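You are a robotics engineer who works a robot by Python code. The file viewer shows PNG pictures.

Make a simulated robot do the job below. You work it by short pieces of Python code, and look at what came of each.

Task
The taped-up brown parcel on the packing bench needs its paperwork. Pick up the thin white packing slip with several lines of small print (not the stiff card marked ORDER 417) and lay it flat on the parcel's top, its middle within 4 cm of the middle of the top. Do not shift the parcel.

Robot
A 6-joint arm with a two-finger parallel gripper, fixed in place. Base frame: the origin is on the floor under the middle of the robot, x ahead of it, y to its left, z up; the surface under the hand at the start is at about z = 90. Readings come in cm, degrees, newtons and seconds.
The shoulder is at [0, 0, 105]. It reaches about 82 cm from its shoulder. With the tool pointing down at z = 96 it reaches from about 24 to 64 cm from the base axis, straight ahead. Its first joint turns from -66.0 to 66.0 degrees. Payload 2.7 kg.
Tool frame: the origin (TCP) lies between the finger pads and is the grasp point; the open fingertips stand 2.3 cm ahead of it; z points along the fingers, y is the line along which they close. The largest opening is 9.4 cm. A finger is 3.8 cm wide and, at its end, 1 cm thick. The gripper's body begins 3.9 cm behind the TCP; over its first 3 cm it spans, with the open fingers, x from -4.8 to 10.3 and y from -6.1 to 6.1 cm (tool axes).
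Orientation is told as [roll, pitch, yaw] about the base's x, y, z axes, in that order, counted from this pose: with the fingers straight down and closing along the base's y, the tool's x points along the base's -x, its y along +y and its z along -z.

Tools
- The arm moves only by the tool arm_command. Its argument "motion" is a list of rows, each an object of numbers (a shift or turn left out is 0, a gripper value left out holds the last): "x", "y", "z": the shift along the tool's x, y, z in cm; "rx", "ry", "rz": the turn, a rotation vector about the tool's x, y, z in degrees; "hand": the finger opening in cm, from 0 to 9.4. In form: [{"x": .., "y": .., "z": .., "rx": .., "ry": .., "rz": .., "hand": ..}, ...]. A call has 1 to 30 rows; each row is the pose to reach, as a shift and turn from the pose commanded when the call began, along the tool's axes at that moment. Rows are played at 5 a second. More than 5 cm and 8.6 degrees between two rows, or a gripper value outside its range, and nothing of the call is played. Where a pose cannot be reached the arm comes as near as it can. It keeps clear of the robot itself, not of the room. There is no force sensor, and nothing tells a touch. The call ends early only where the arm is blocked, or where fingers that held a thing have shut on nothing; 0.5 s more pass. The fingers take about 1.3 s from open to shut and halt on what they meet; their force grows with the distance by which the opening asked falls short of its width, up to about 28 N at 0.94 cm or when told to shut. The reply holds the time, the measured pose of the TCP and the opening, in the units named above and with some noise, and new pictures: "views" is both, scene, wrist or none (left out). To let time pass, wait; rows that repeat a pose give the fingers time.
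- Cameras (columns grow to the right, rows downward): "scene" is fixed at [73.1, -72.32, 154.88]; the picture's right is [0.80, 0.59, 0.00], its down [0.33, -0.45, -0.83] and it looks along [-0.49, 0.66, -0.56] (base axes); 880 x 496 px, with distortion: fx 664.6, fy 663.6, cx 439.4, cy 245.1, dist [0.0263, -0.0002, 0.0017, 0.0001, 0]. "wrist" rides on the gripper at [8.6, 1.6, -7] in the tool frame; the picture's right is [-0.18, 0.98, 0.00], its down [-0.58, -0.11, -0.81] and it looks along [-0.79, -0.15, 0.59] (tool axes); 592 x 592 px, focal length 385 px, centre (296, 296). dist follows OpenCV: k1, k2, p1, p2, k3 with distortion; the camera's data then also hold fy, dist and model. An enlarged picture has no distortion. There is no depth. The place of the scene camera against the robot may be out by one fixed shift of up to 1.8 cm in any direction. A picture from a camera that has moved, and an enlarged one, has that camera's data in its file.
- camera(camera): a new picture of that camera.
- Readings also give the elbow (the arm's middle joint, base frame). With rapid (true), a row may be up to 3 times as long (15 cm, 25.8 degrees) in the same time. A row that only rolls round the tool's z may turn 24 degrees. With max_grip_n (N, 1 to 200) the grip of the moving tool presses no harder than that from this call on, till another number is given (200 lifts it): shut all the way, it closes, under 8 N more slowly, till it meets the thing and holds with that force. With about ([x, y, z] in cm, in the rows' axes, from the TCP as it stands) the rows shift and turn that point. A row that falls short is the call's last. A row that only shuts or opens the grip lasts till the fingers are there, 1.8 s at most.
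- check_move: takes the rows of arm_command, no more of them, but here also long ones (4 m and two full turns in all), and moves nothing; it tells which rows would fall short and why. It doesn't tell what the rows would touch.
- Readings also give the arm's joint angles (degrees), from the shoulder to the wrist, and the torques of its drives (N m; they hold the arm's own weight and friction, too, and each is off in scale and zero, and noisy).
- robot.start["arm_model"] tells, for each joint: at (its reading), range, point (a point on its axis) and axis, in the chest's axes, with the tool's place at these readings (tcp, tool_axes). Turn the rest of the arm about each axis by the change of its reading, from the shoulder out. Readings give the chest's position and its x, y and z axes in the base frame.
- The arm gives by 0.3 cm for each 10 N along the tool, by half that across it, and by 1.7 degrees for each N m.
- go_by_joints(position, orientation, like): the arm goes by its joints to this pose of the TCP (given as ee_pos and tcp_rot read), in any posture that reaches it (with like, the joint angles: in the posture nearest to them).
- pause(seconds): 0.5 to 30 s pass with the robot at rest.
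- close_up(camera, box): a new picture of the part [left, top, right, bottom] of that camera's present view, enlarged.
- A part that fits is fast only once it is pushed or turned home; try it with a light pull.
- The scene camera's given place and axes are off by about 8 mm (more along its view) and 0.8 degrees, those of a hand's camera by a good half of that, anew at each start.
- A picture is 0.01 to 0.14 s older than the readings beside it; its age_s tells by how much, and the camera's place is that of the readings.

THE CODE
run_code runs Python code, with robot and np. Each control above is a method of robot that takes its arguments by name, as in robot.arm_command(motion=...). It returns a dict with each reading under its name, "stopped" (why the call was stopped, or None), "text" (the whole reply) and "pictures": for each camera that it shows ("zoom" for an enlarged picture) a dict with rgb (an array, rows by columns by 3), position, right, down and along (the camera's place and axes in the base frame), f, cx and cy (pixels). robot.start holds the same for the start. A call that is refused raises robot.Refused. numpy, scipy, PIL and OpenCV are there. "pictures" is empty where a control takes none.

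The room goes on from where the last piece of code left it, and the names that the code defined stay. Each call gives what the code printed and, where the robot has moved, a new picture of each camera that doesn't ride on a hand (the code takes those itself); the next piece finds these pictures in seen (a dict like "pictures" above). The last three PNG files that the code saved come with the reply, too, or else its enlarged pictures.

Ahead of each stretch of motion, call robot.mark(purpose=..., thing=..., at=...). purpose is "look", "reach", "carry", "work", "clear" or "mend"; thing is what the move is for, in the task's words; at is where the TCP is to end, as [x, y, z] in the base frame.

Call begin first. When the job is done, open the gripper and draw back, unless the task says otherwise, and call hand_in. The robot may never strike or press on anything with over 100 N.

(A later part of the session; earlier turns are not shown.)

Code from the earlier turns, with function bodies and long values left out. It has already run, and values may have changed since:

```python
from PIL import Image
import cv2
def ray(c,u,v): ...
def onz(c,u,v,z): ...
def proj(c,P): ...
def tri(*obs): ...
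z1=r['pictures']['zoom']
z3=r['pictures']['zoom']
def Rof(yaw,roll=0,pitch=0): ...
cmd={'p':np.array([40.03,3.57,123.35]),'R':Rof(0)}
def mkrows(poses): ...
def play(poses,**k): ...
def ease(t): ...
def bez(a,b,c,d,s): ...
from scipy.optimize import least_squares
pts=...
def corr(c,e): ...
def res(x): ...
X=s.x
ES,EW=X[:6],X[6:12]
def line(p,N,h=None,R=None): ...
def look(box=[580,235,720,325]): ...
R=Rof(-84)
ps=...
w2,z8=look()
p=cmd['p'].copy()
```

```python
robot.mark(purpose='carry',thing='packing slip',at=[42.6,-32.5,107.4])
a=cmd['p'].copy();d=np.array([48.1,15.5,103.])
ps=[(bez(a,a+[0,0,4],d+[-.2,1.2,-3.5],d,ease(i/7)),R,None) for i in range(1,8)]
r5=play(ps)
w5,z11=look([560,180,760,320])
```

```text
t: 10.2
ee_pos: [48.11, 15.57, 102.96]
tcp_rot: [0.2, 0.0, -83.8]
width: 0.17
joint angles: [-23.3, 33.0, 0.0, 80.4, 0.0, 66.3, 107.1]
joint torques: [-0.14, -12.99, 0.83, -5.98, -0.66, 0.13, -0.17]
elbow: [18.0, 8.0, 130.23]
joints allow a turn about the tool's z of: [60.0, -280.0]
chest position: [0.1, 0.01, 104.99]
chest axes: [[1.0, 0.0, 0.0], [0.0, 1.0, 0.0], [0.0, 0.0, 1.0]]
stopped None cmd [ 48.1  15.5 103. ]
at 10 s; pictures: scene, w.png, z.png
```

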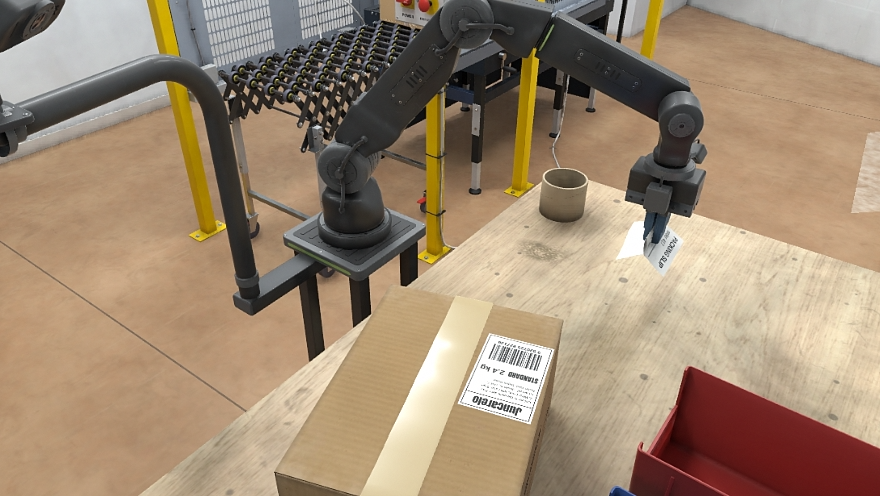

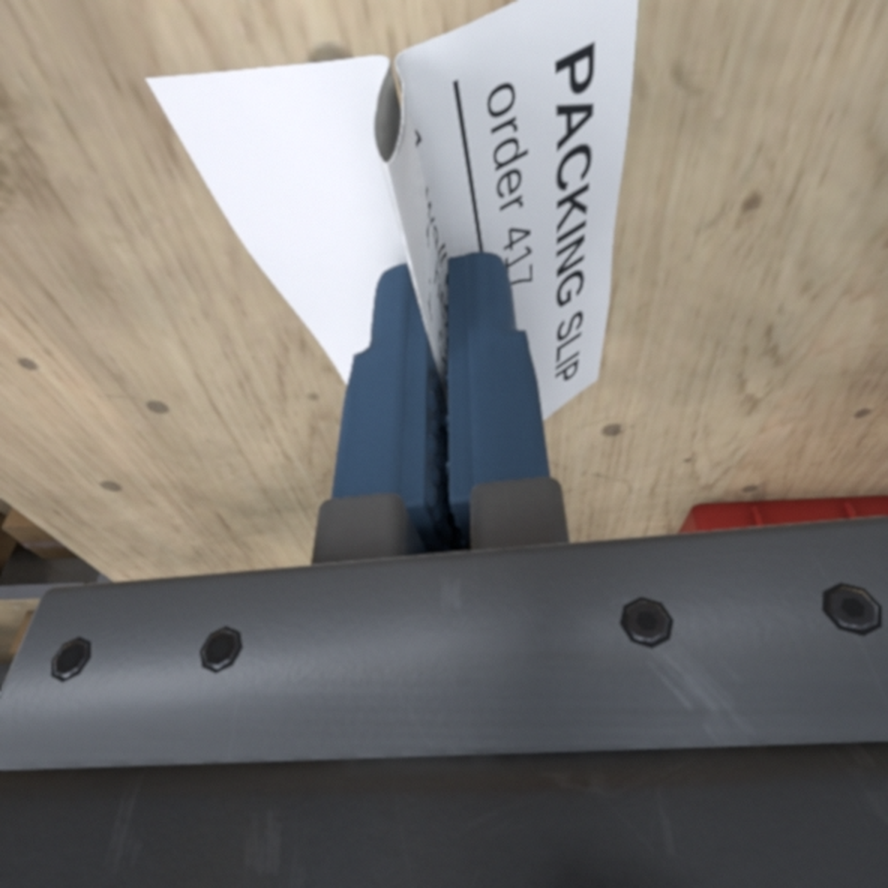

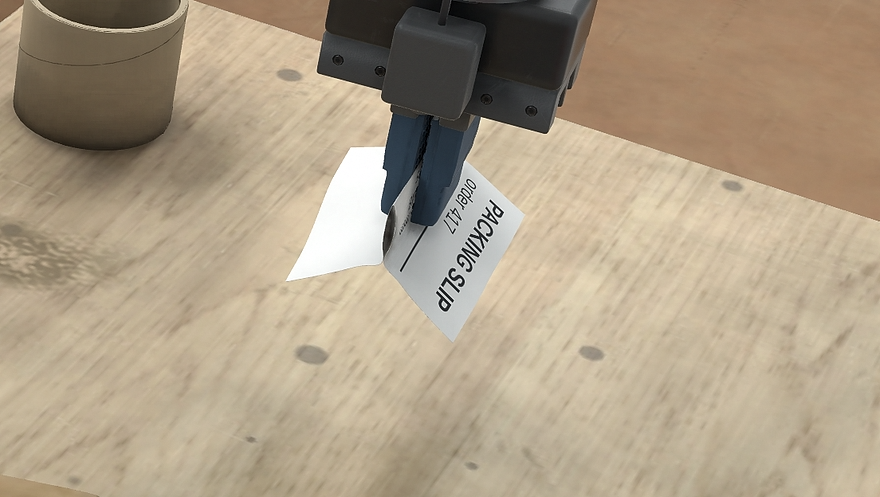

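```python
a=cmd['p'].copy();d=np.array([42.6,-32.5,112.])
b=a+[1,-6,15];c_=d+[4,12,9]
N=18
ps=[(bez(a,b,c_,d,ease(i/N)),Rof(-84-77.3*ease(i/N)),None) for i in range(1,N+1)]
for q in ps: print(q[0])
ck=robot.check_move(motion=mkrows(ps));print(ck['text'])
st=np.linalg.norm(np.diff([a]+[q[0] for q in ps],axis=0),axis=1);print(st.max())
if st.max()>4.9:
    N=22;ps=[(bez(a,b,c_,d,ease(i/N)),Rof(-84-77.3*ease(i/N)),None) for i in range(1,N+1)]
if 'every row is in reach' in ck['text']:
    robot.mark(purpose='carry',thing='packing slip',at=[42.6,-32.5,107.4])
    r6=play(ps)
    w6,z12=look([250,265,660,496])
```

```text
[ 48.13  15.33 103.4 ]
[ 48.19  14.8  104.5 ]
[ 48.27  13.79 106.14]
[ 48.32  12.17 108.11]
[ 48.31   9.83 110.21]
[ 48.21   6.73 112.25]
[ 48.     2.91 114.06]
[ 47.67  -1.48 115.51]
[ 47.23  -6.25 116.5 ]
[ 46.68 -11.14 117.  ]
[ 46.05 -15.9  117.01]
[ 45.37 -20.27 116.58]
[ 44.69 -24.07 115.81]
[ 44.04 -27.18 114.83]
[ 43.46 -29.55 113.8 ]
[ 43.01 -31.2  112.88]
[ 42.71 -32.17 112.24]
[ 42.6 -32.5 112. ]
every row is in reach
4.948779569003186
t: 15.0
ee_pos: [42.58, -32.43, 112.06]
tcp_rot: [0.0, 0.0, -161.1]
width: 0.17
joint angles: [32.1, 36.4, 0.0, 58.4, 0.0, 85.2, 129.0]
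joint torques: [-0.5, -14.78, 1.01, -5.92, -0.68, -0.02, -0.16]
elbow: [18.23, -11.17, 129.08]
joints allow a turn about the tool's z of: [40.0, -300.0]
chest position: [0.1, 0.01, 104.99]
chest axes: [[1.0, 0.0, 0.0], [0.0, 1.0, 0.0], [0.0, 0.0, 1.0]]
stopped None cmd [ 42.6 -32.5 112. ]
at 15 s; pictures: scene, w.png, z.png
```

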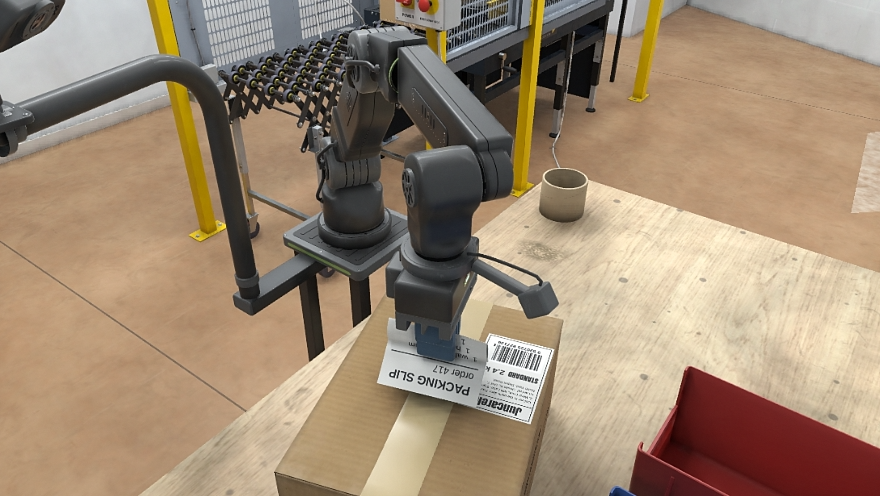

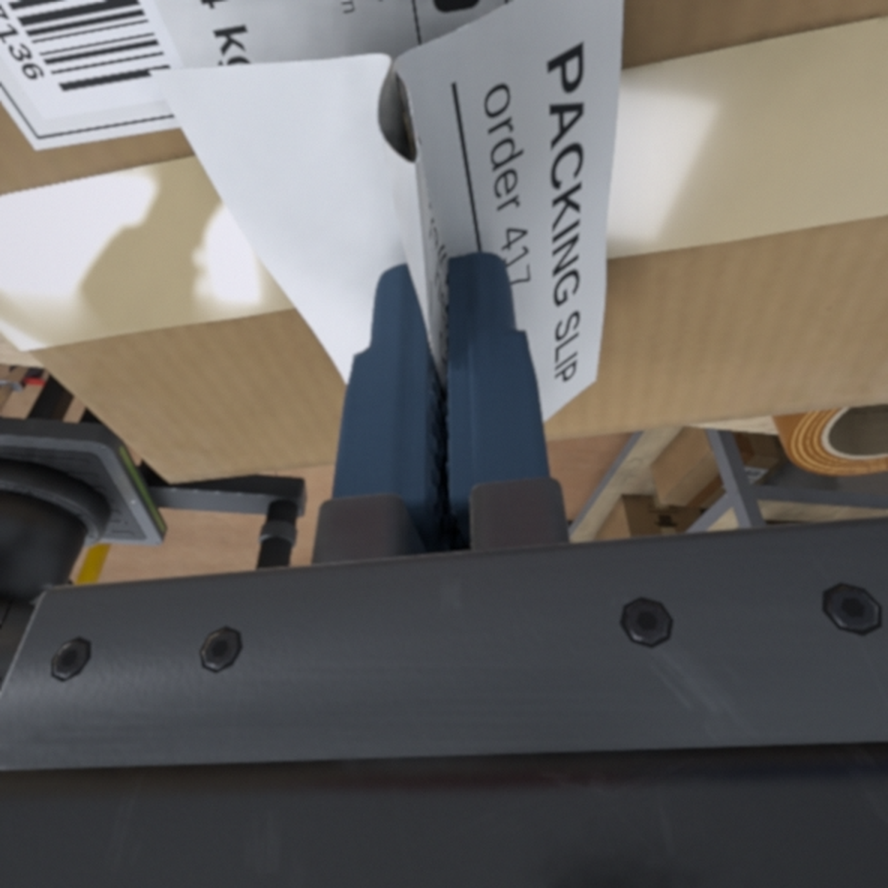

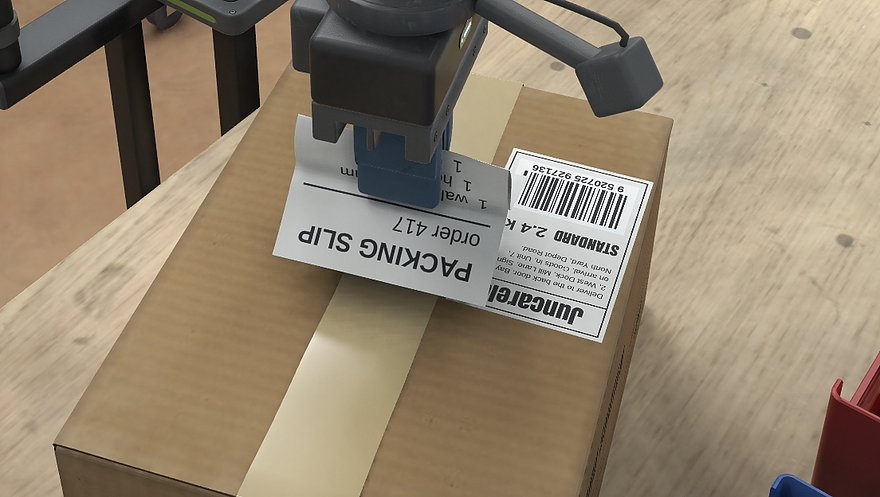

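```python
W=corr(w6,EW);S=corr(z1,ES)
print(tri((W,36/1.5,150/1.5),(S,514,148)),tri((W,168/1.5,483/1.5),(S,303,43)),tri((W,22/1.5,350/1.5),(S,441,69)))
u=np.array([np.cos(np.radians(18.7)),np.sin(np.radians(18.7)),0]);v=np.array([u[1],-u[0],0]);cen=np.array([42.62,-32.53,105])
for q in [(100,175),(800,33),(150,330),(800,227),(250,474),(800,412)]:
    P=onz(W,q[0]/1.5,q[1]/1.5,105)-cen;print(q,round(P@u,2),round(P@v,2))
for q in [(514,148),(654,181),(446,298),(601,343),(441,69),(523,85),(238,494),(360,494)]:
    P=onz(S,*q,105)-cen;print(q,round(P@u,2),round(P@v,2))
```

```text
(array([ 42.17, -21.72, 104.28]), [0.05, 0.05]) (array([ 27.09, -21.52, 104.51]), [0.09, 0.09]) (array([ 35.05, -18.57, 104.46]), [0.07, 0.07])
(100, 175) 2.51 -8.69
(800, 33) 2.52 7.35
(150, 330) -2.31 -10.47
(800, 227) -2.24 8.68
(250, 474) -10.6 -11.08
(800, 412) -10.51 10.99
(514, 148) 3.16 -9.63
(654, 181) 10.74 -9.43
(446, 298) 2.7 1.68
(601, 343) 10.24 2.08
(441, 69) -2.49 -14.89
(523, 85) 2.34 -14.96
(238, 494) -2.43 14.58
(360, 494) 2.35 13.02
at 15 s; pictures: none, as the robot has not moved
```

```python
za=robot.close_up(camera='wrist',box=[0,40,200,240])['pictures']['zoom'];Image.fromarray(za['rgb']).save('za.png')
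zb=robot.close_up(camera='scene',box=[440,300,590,385])['pictures']['zoom'];Image.fromarray(zb['rgb']).save('zb.png')
zc=robot.close_up(camera='scene',box=[365,320,515,405])['pictures']['zoom'];Image.fromarray(zc['rgb']).save('zc.png')
T6=(np.array([42.59,-32.45,112.04]),Rof(-161.15))
for sx in (1,-1):
    print(proj(corr(zc,ES),T6[0]+T6[1]@np.array([sx*1.9,1.1,2.3])))
```

```text
[515.98 251.61]
[303.7  202.91]
at 15 s; pictures: za.png, zb.png, zc.png
```

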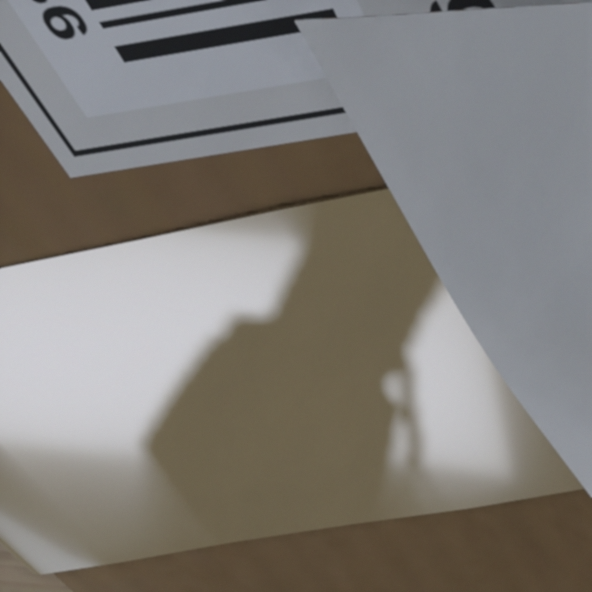

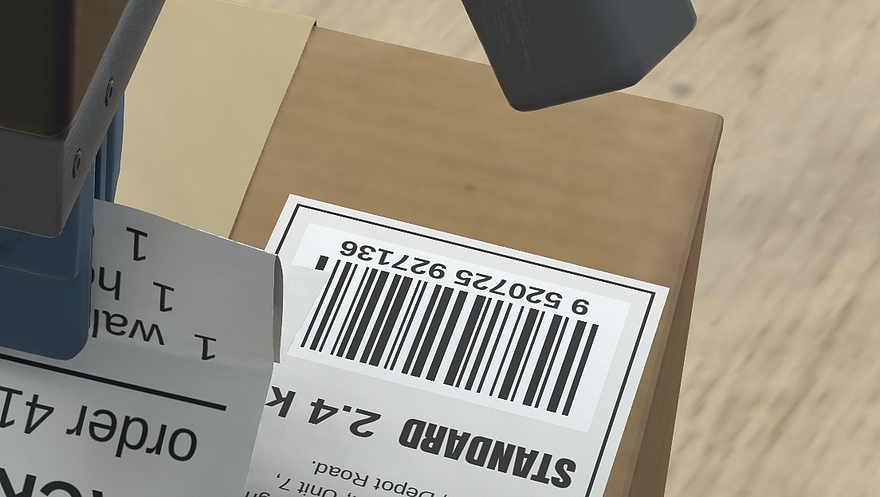

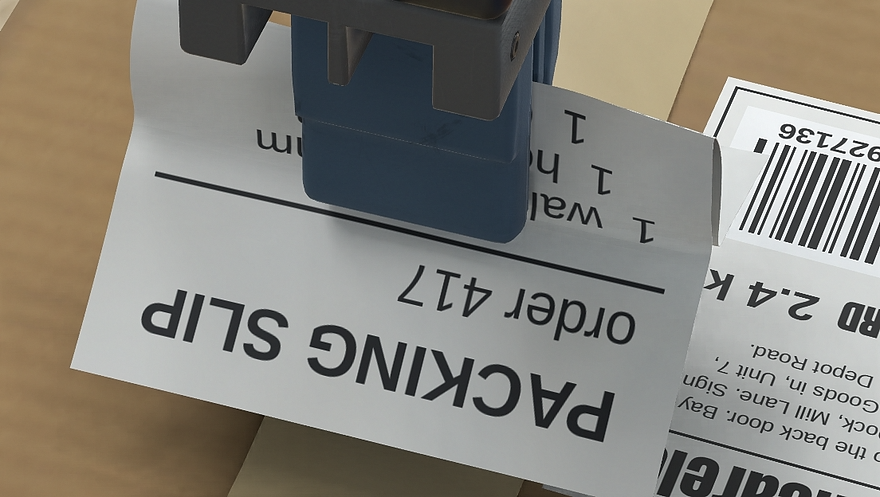

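```python
pts['Pl2']=[(zb,'s',290,194),(za,'w',71,177)]
pts['Pl3']=[(zb,'s',298,205),(za,'w',76,153)]
pts['Pb']=[(zb,'s',324,257),(za,'w',120,54)]
pts['Pc2']=[(z1,'s',303,43),(w6,'w',112,322)]
pts['Pl']=[(zb,'s',670,288),(z3,'w',94,459)]
pts['A'].append((w2,'w',683/1.5,47/1.5));pts['B'].append((w2,'w',632/1.5,440/1.5));pts['one'].append((w2,'w',484/1.5,207/1.5))
pts['K1'].append((w2,'w',626/1.5,502/1.5));pts['K2'].append((w2,'w',383/1.5,519/1.5))
names=list(pts)
def res2(x):
    ex=(proj(corr(zc,x[:6]),T6[0]+T6[1]@np.array([0,1.1,2.3]))-[412,222])/zc['f']/0.002
    return np.r_[res(x),ex]
x0=np.r_[X[:16],np.concatenate([onz(corr(pts[n][0][0],ES),*pts[n][0][2:],105 if n[0]=='P' else 90)[:2] for n in names])]
s=least_squares(res2,x0,loss='soft_l1');X=s.x;sd=np.sqrt(np.diag(np.linalg.inv(s.jac.T@s.jac)))
print(X[:16],sd[:16],s.cost,np.abs(s.fun).max());ES,EW=X[:6],X[6:12]
for n in names:
    if len(pts[n])>1: print(n,tri(*[(corr(c,ES if k=='s' else EW),a,b) for c,k,a,b in pts[n]]))
pc=[onz(corr(z1,ES),*p,X[13]) for p in [(303,43),(673,119),(53,444)]];print(pc,(pc[1]+pc[2])/2,np.linalg.norm(pc[1]-pc[0]),np.linalg.norm(pc[2]-pc[0]))
```

```text
[ -0.88  -1.59  -0.15   0.17   0.17  -0.44  -0.34   0.16   0.55   0.22
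  -0.01   0.16  89.98 104.86   0.1    1.83] [0.21 0.28 0.34 0.18 0.15 0.17 0.07 0.04 0.08 0.12 0.15 0.13 0.07 0.11
 0.05 0.04] 21.52312242003112 2.4049457437767896
A (array([51.16, 22.07, 90.02]), [0.03, 0.04, 0.02])
B (array([52.11, 12.92, 90.05]), [0.02, 0.01, 0.06, 0.06])
K1 (array([52.59,  9.6 , 89.98]), [0.01, 0.04, 0.04, 0.05])
K2 (array([44.92,  9.17, 89.98]), [0.01, 0.0, 0.03, 0.03])
K3 (array([58.83, 11.17, 89.96]), [0.04, 0.04, 0.02])
K4 (array([54.93, 24.79, 89.94]), [0.01, 0.01])
c0 (array([40.01, 21.45, 90.09]), [0.01, 0.01])
c1 (array([54.64, 23.1 , 90.01]), [0.01, 0.01])
c2 (array([55.75, 12.67, 89.99]), [0.0, 0.0])
K5 (array([55.83, -2.34, 89.95]), [0.02, 0.0, 0.02])
one (array([48.37, 19.9 , 90.08]), [0.02, 0.03, 0.06, 0.05])
Pc (array([ 48.22, -14.81, 104.78]), [0.01, 0.01])
Pl (array([ 49.92, -20.23, 105.07]), [0.02, 0.02])
Pl2 (array([ 42.54, -22.17, 104.87]), [0.0, 0.0])
Pl3 (array([ 42.84, -22.35, 104.86]), [0.0, 0.0])
Pb (array([ 44.04, -23.26, 104.82]), [0.01, 0.01])
Pc2 (array([ 27.47, -21.75, 104.74]), [0.05, 0.05])
[array([ 27.62, -21.92, 104.86]), array([ 48.24, -14.9 , 104.86]), array([ 37.11, -49.79, 104.86])] [ 42.67 -32.35 104.86] 21.790713984451557 29.437590136685003
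at 15 s; pictures: none, as the robot has not moved
```

```python
R=Rof(-161.3)
robot.mark(purpose='carry',thing='packing slip',at=[42.6,-32.4,107.1])
ps=[([42.6,-32.45,z],R,None) for z in (111.5,110.5,109.5,108.6,107.9,107.5,107.25,107.1)]
r7=play(ps)
w7,z13=look([320,310,570,450])
```

```text
t: 16.8
ee_pos: [42.63, -32.44, 107.29]
tcp_rot: [0.3, 0.0, -161.0]
width: 0.17
joint angles: [32.0, 36.8, 0.0, 66.0, -0.1, 77.0, 129.0]
joint torques: [0.63, -11.21, 0.99, -3.72, -0.58, -0.01, -0.18]
elbow: [18.47, -11.33, 128.89]
joints allow a turn about the tool's z of: [40.0, -300.0]
chest position: [0.1, 0.02, 104.99]
chest axes: [[1.0, 0.0, 0.0], [0.0, 1.0, -0.0001], [0.0, 0.0001, 1.0]]
stopped None cmd [ 42.6  -32.45 107.1 ]
at 17 s; pictures: scene, w.png, z.png
```

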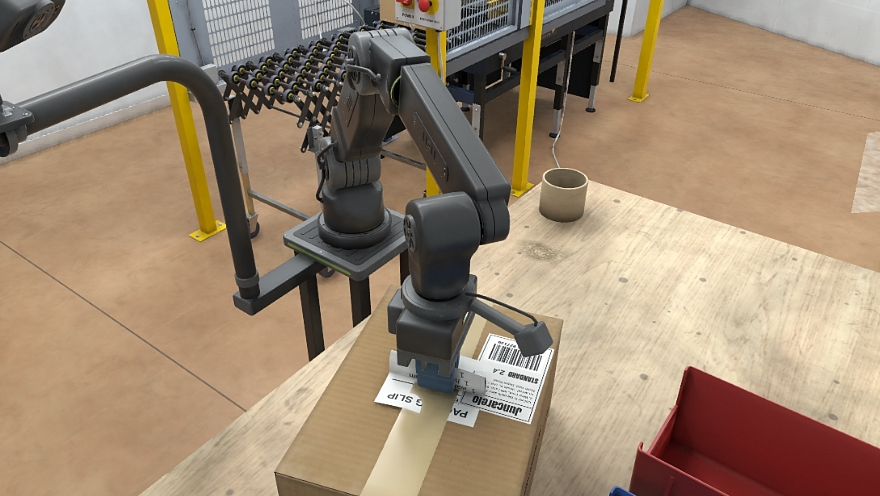

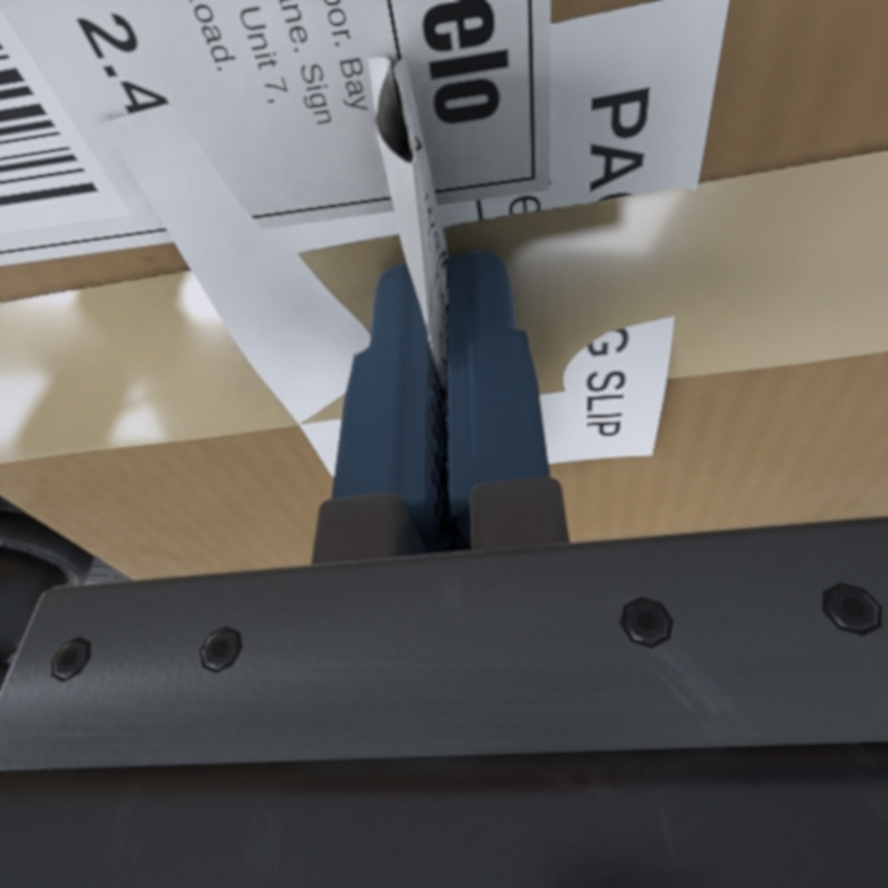

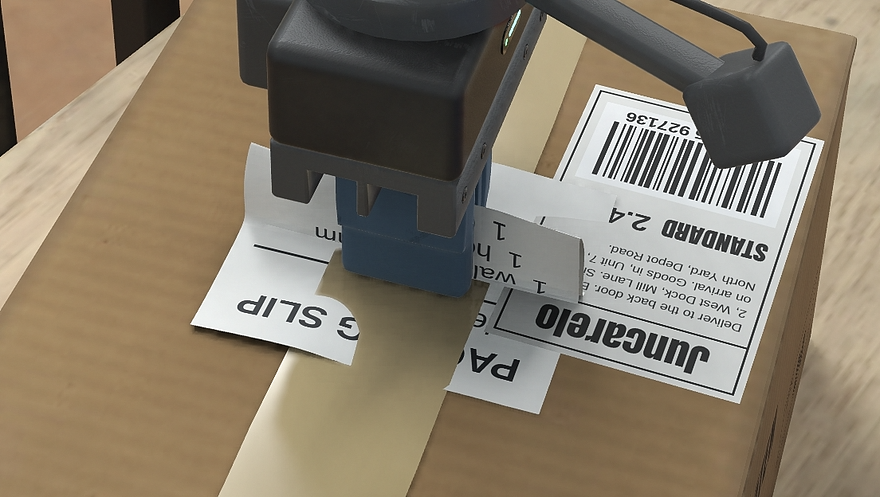

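```python
robot.mark(purpose='work',thing='packing slip',at=[42.6,-32.4,107.1])
p=cmd['p'].copy()
r8=play([(p,R,6.9)],max_grip_n=200)
w8,z14=look([320,310,570,450])
```

```text
t: 18.2
ee_pos: [42.58, -32.58, 107.35]
tcp_rot: [0.0, -0.1, -161.3]
width: 6.87
joint angles: [32.2, 36.9, 0.0, 65.8, 0.0, 77.2, 129.2]
joint torques: [-0.6, -10.75, 0.97, -3.99, -0.23, 0.11, -0.14]
elbow: [18.47, -11.33, 128.89]
joints allow a turn about the tool's z of: [40.0, -300.0]
chest position: [0.1, 0.01, 104.99]
chest axes: [[1.0, 0.0, 0.0001], [0.0, 1.0, 0.0], [-0.0001, 0.0, 1.0]]
stopped None cmd [ 42.6  -32.45 107.1 ]
at 18 s; pictures: scene, w.png, z.png
```

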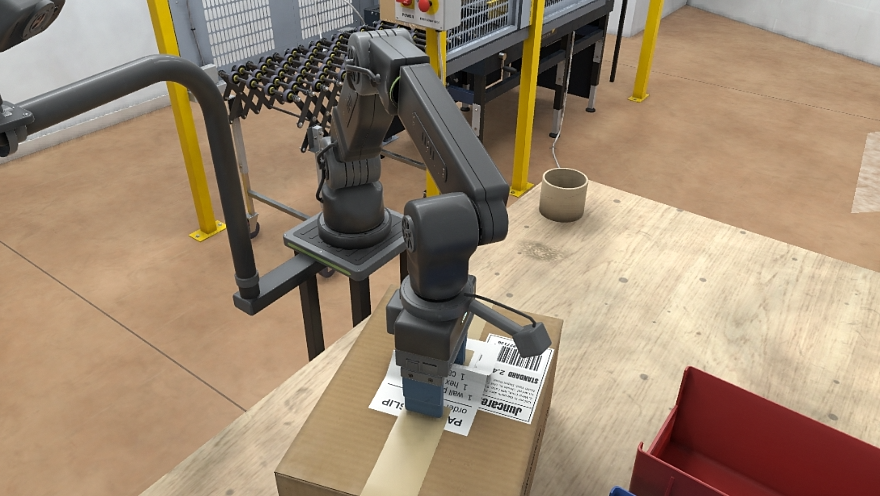

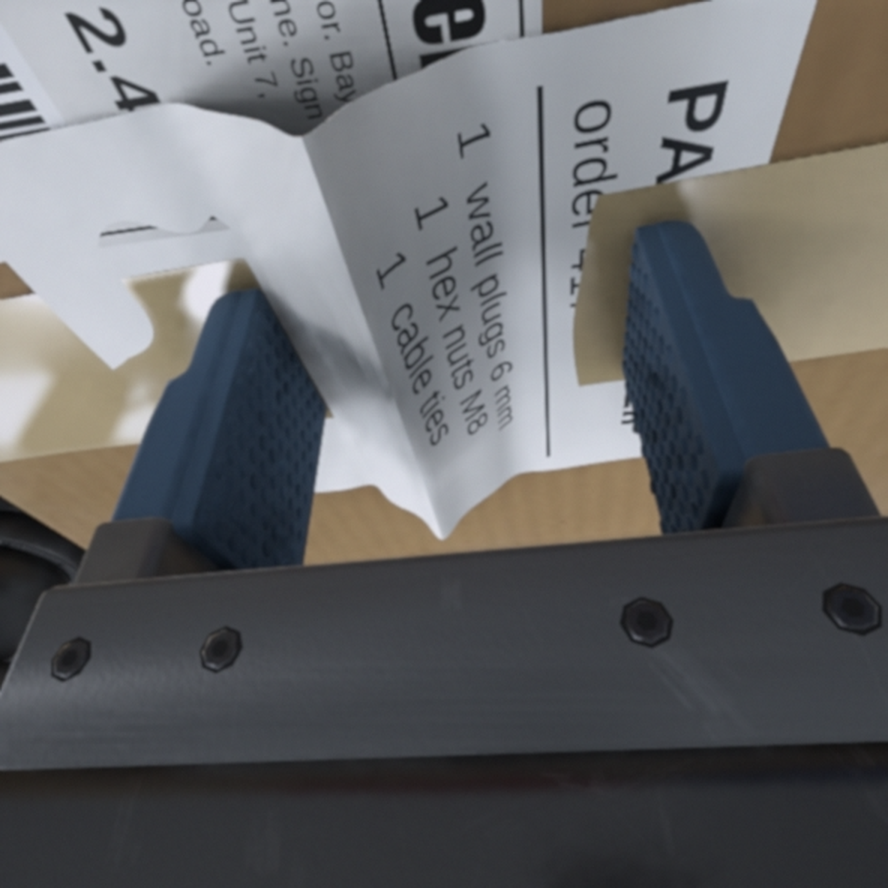

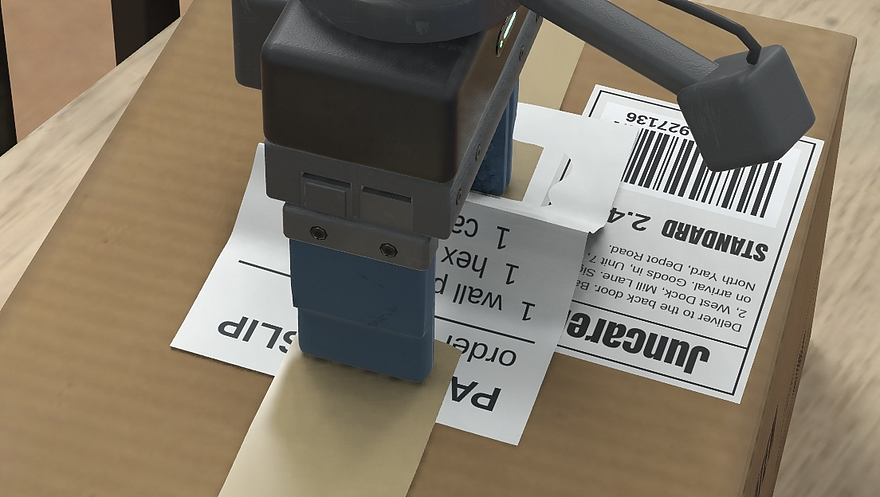

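```python
W=corr(w8,EW);S=corr(z14,ES);cen=np.array([42.67,-32.35,104.86])
def loc(P): P=np.array(P)-cen; return np.array([P@u,P@v,P[2]])
print('ridge',loc(tri((W,303/1.5,136/1.5),(S,589,232))[0]),tri((W,303/1.5,136/1.5),(S,589,232)))
for q in [(170,347),(517,446),(639,128)]: print(loc(onz(S,*q,104.95)))
print(loc(onz(W,112/1.5,368/1.5,104.95)),loc(onz(W,770/1.5,160/1.5,104.9)))
```

```text
ridge [ 5.04 -0.87  2.33] (array([ 47.17, -29.91, 107.19]), [0.02, 0.02])
[-5.66  5.14  0.09]
[4.75 5.45 0.09]
[ 4.98 -8.    0.09]
[ 0.13 -7.69  0.09] [2.29 5.55 0.04]
at 18 s; pictures: none, as the robot has not moved
```

```python
robot.mark(purpose='work',thing='packing slip',at=[42.6,-32.4,107.1])
r9=play([(p,R,8.7)])
w9,z15=look([320,310,570,450])
```

```text
t: 19.3
ee_pos: [42.64, -32.46, 107.36]
tcp_rot: [0.0, 0.0, -161.3]
width: 8.7
joint angles: [32.1, 37.0, 0.0, 65.7, 0.0, 77.3, 129.2]
joint torques: [-0.02, -11.14, 0.67, -3.37, -0.26, 0.12, -0.19]
elbow: [18.47, -11.33, 128.89]
joints allow a turn about the tool's z of: [40.0, -300.0]
chest position: [0.1, 0.01, 104.99]
chest axes: [[1.0, 0.0, 0.0], [0.0, 1.0, 0.0], [0.0, 0.0, 1.0]]
stopped None cmd [ 42.6  -32.45 107.1 ]
at 19 s; pictures: scene, w.png, z.png
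```

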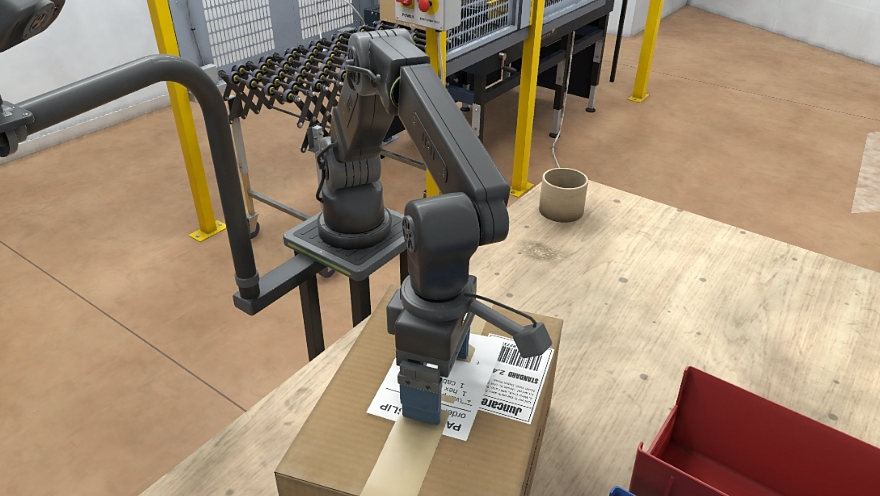

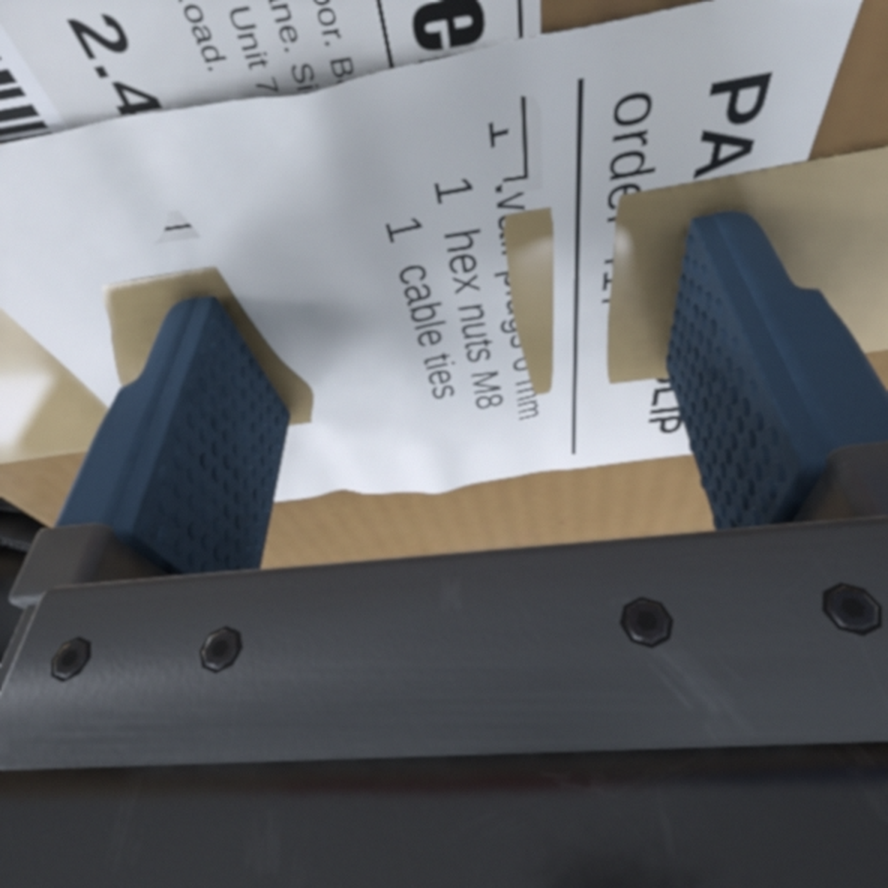

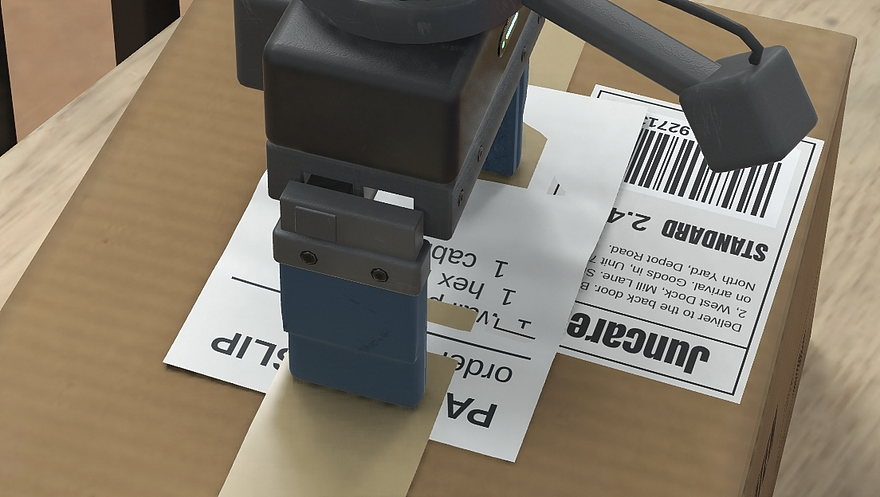

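```python
robot.mark(purpose='clear',thing='packing slip',at=[42.6,-32.45,120])
ps=[([42.6,-32.45,z],R,h) for z,h in [(107.5,None),(108.3,None),(110,None),(112.5,9.4),(115.3,9.4),(117.8,9.4),(119.4,9.4),(120,9.4)]]
r10=play(ps)
w10,z16=look([320,310,570,450])
z17=robot.close_up(camera='scene',box=[250,265,660,496])['pictures']['zoom'];Image.fromarray(z17['rgb']).save('z17.png')
```

```text
t: 21.2
ee_pos: [42.48, -32.57, 120.1]
tcp_rot: [0.0, -0.1, -161.3]
width: 9.37
joint angles: [32.2, 39.5, 0.0, 38.6, 0.0, 101.9, 129.2]
joint torques: [0.04, -13.75, 1.01, -5.59, -0.64, 0.1, -0.17]
elbow: [19.22, -12.05, 127.94]
joints allow a turn about the tool's z of: [40.0, -300.0]
chest position: [0.1, 0.01, 104.99]
chest axes: [[1.0, 0.0, 0.0], [0.0, 1.0, 0.0], [0.0, 0.0, 1.0]]
stopped None cmd [ 42.6  -32.45 120.  ]
at 21 s; pictures: scene, w.png, z.png, z17.png
```

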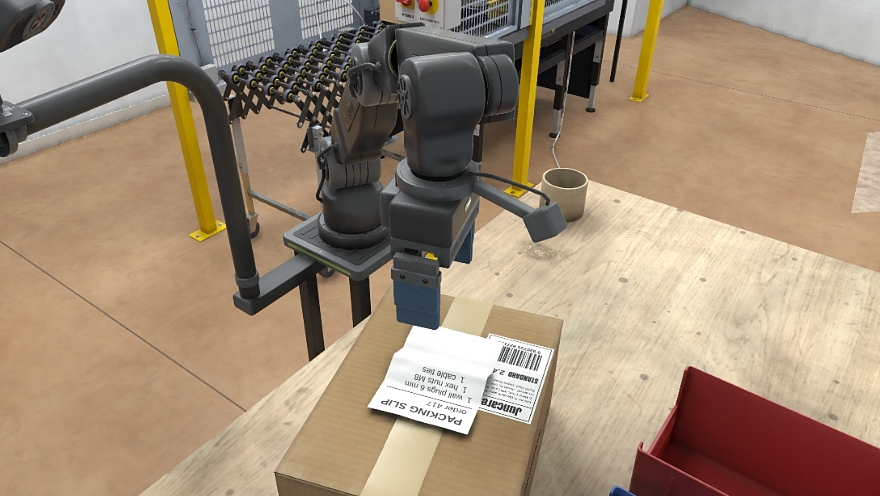

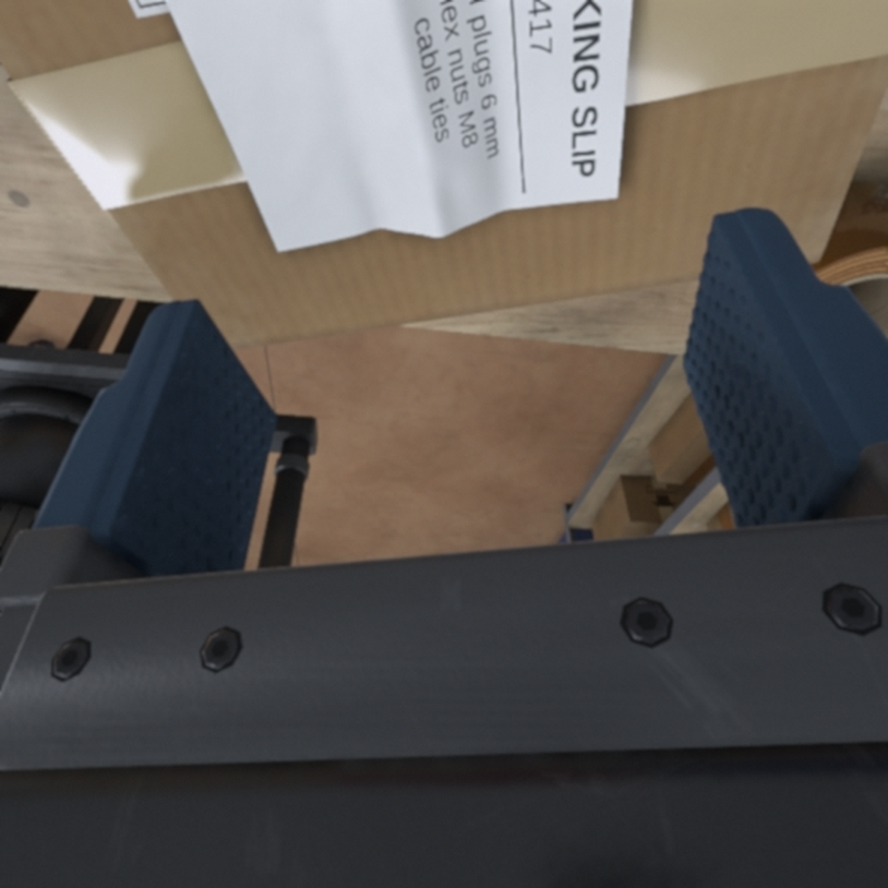

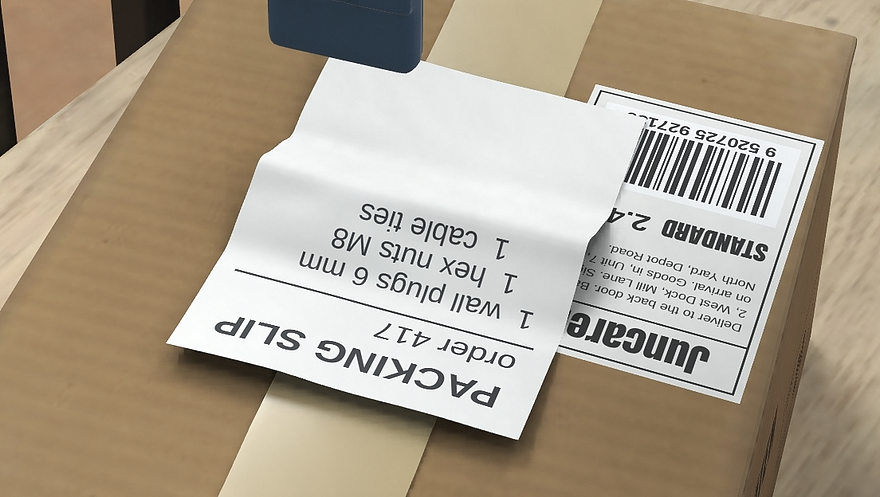

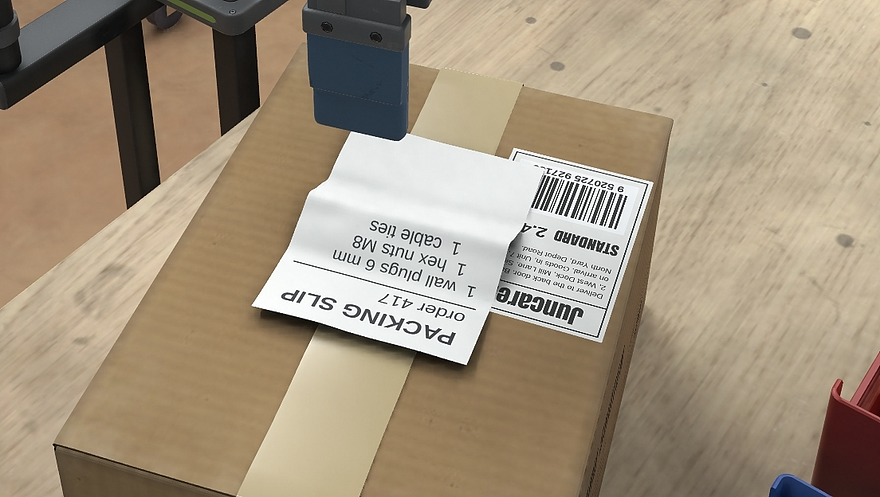

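```python
W=corr(w10,EW);S=corr(z16,ES)
for n,a,b in [('corner',(618,198),(166,343)),('ridge',(440,238),(261,156)),('rule',(525,193),(235,270)),('valley2',(380,229),(292,136)),('valley1',(505,212),(227,246)),('417',(543,52),(375,331)),('ties s',(441,137),(365,210))]:
    P,e=tri((W,a[0]/1.5,a[1]/1.5),(S,*b));print(n,loc(P),e)
print('parcel corner',loc(tri((W,822/1.5,262/1.5),(corr(z17,ES),53,444))[0]),'label',loc(tri((W,137/1.5,18/1.5),(S,596,85))[0]))
print(loc(onz(W,279/1.5,251/1.5,105.1)),loc(onz(S,647,117,105.1)),loc(onz(S,518,439,105.8)))
g=lambda z:cv2.cvtColor(z['rgb'],cv2.COLOR_RGB2GRAY).astype(np.float32)
print(cv2.phaseCorrelate(g(z1)[170:350,560:680],g(z17)[170:350,560:680]),cv2.phaseCorrelate(g(z1)[380:495,20:160],g(z17)[380:495,20:160]))
zz=robot.close_up(camera='scene',box=[350,320,520,440])['pictures']['zoom'];Image.fromarray(zz['rgb']).save('zz.png')
zw=robot.close_up(camera='wrist',box=[150,0,450,300])['pictures']['zoom'];Image.fromarray(zw['rgb']).save('zw.png')
```

```text
corner [-5.53  5.64  0.83] [0.0, 0.0]
ridge [-5.33 -1.38  1.77] [0.0, 0.0]
rule [-4.84  2.12  0.48] [0.0, 0.0]
valley2 [-5.33 -3.93  0.37] [0.03, 0.03]
valley1 [-5.46  1.26  0.49] [0.04, 0.04]
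417 [-0.14  3.06  0.46] [0.04, 0.04]
ties s [-1.74 -0.64  1.3 ] [0.0, 0.0]
parcel corner [-10.78  14.85   0.17] label [ 3.17 -9.47  0.17]
[-5.65 -8.56  0.24] [ 5.13 -8.42  0.24] [4.88 5.91 0.94]
((-0.02318148392291164, -0.004846007414329279), 0.9732806699364274) ((0.023452026801635384, -0.025925675761655498), 0.9973847460967523)
at 21 s; pictures: zz.png, zw.png
```

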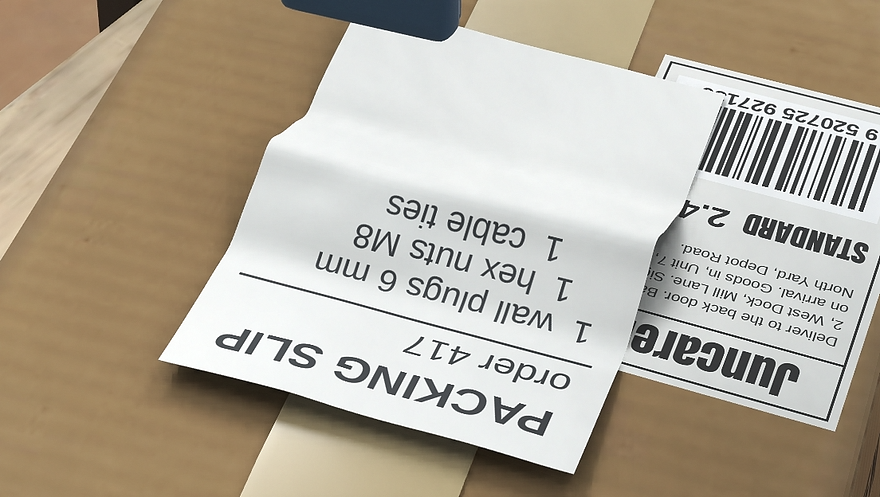

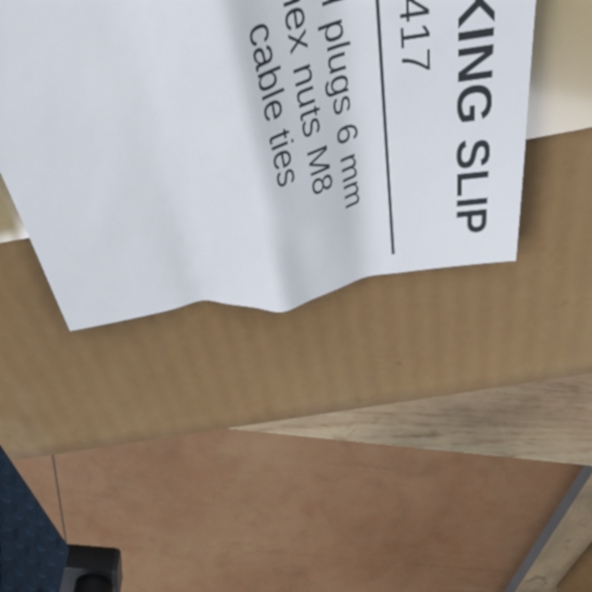

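```python
e2=loc(onz(S,590,238,106.45));print(e2)
vm=(e2[1]-1.38)/2
tg=cen+u*(-0.3)+v*vm;tg[2]=107.0;print(tg)
robot.mark(purpose='work',thing='packing slip',at=[float(x) for x in tg])
a=cmd['p'].copy();ps=[]
zs=[119.8,119.3,118.6,117.8,116.9,116,115.1,114.2,113.3,112.4,111.5,110.7,109.9,109.2,108.5,107.9,107.5,107.2,107.0]
dy=np.cumsum([3,6.5,8.2,8.4,8.4,8.4,8.4,8.4,8.4,8.2,7,4.7,2,0,0,0,0,0,0]);print(dy[-1])
for z,d in zip(zs,dy):
    q=a+(tg-a)*d/90;q[2]=z;ps.append((q,Rof(-161.3+d),4.6))
ck=robot.check_move(motion=mkrows(ps));print(ck['text'])
if 'every row is in reach' in ck['text']:
    r11=play(ps)
    w11,z18=look([320,310,570,450])
```

```text
[ 5.   -1.35  1.59]
[ 41.95 -31.15 107.  ]
90.0
every row is in reach
t: 25.2
ee_pos: [41.93, -31.23, 107.37]
tcp_rot: [0.0, -0.2, -71.4]
width: 4.62
joint angles: [31.2, 34.1, 0.0, 70.5, -0.2, 75.2, 40.2]
joint torques: [-0.27, -8.87, 0.59, -3.28, -0.27, 0.32, -0.12]
elbow: [17.52, -10.44, 129.79]
joints allow a turn about the tool's z of: [130.0, -210.0]
chest position: [0.1, 0.01, 104.99]
chest axes: [[1.0, 0.0, 0.0], [0.0, 1.0, 0.0], [0.0, 0.0, 1.0]]
stopped None cmd [ 41.95 -31.15 107.  ]
at 25 s; pictures: scene, w.png, z.png
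```

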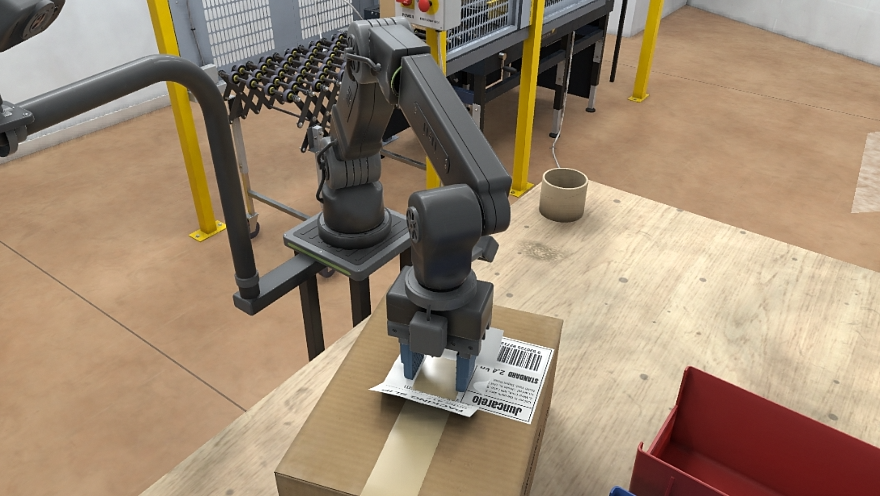

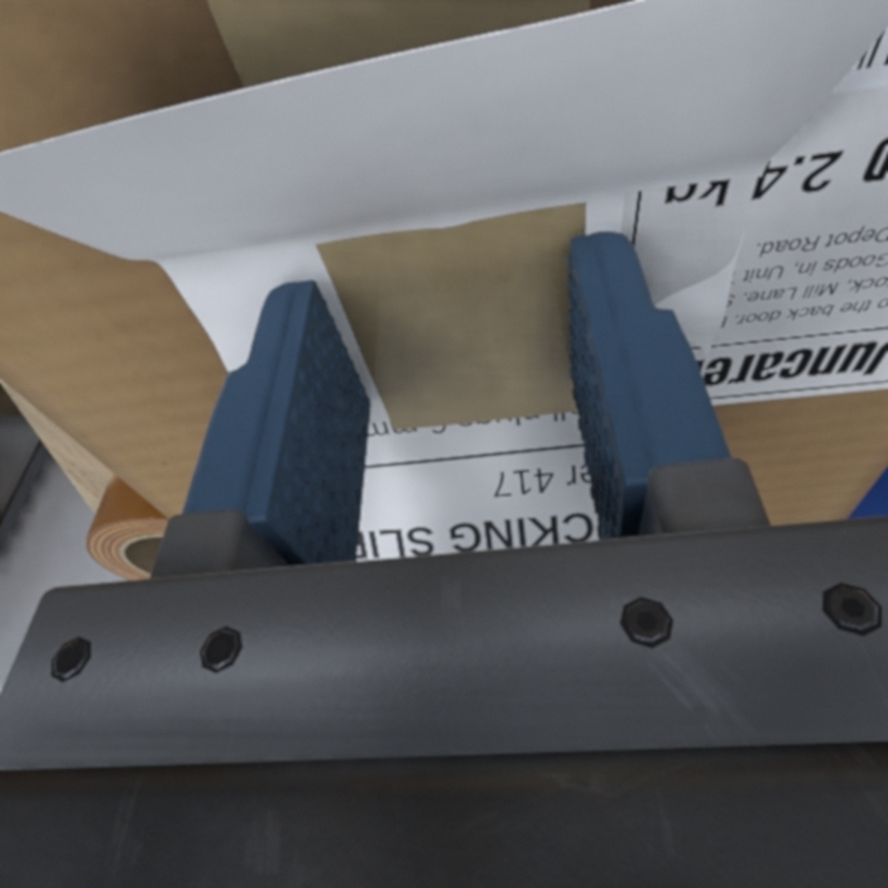

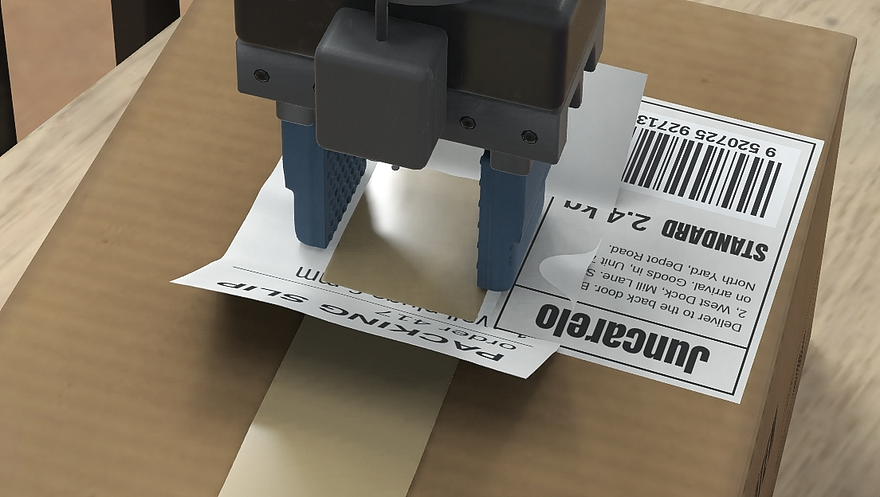

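```python
R=cmd['R'];a=cmd['p'].copy()
robot.mark(purpose='clear',thing='packing slip',at=[float(a[0]),float(a[1]),118])
ps=[([a[0],a[1],z],R,h) for z,h in [(107.5,None),(108.2,None),(109.2,None),(110.8,None),(113,9.4),(115.4,9.4),(117.2,9.4),(118,9.4)]]
r12=play(ps)
w12,z19=look([320,310,570,450])
```

```text
t: 27.2
ee_pos: [41.91, -31.19, 118.18]
tcp_rot: [-0.1, -0.1, -71.5]
width: 9.43
joint angles: [31.3, 34.3, 0.0, 51.0, -0.1, 94.6, 40.1]
joint torques: [-0.13, -13.85, 0.96, -5.81, -0.7, 0.08, -0.12]
elbow: [17.58, -10.77, 129.74]
joints allow a turn about the tool's z of: [130.0, -210.0]
chest position: [0.1, 0.01, 104.99]
chest axes: [[1.0, 0.0, 0.0], [0.0, 1.0, 0.0], [0.0, 0.0, 1.0]]
stopped None cmd [ 41.95 -31.15 118.  ]
at 27 s; pictures: scene, w.png, z.png
```

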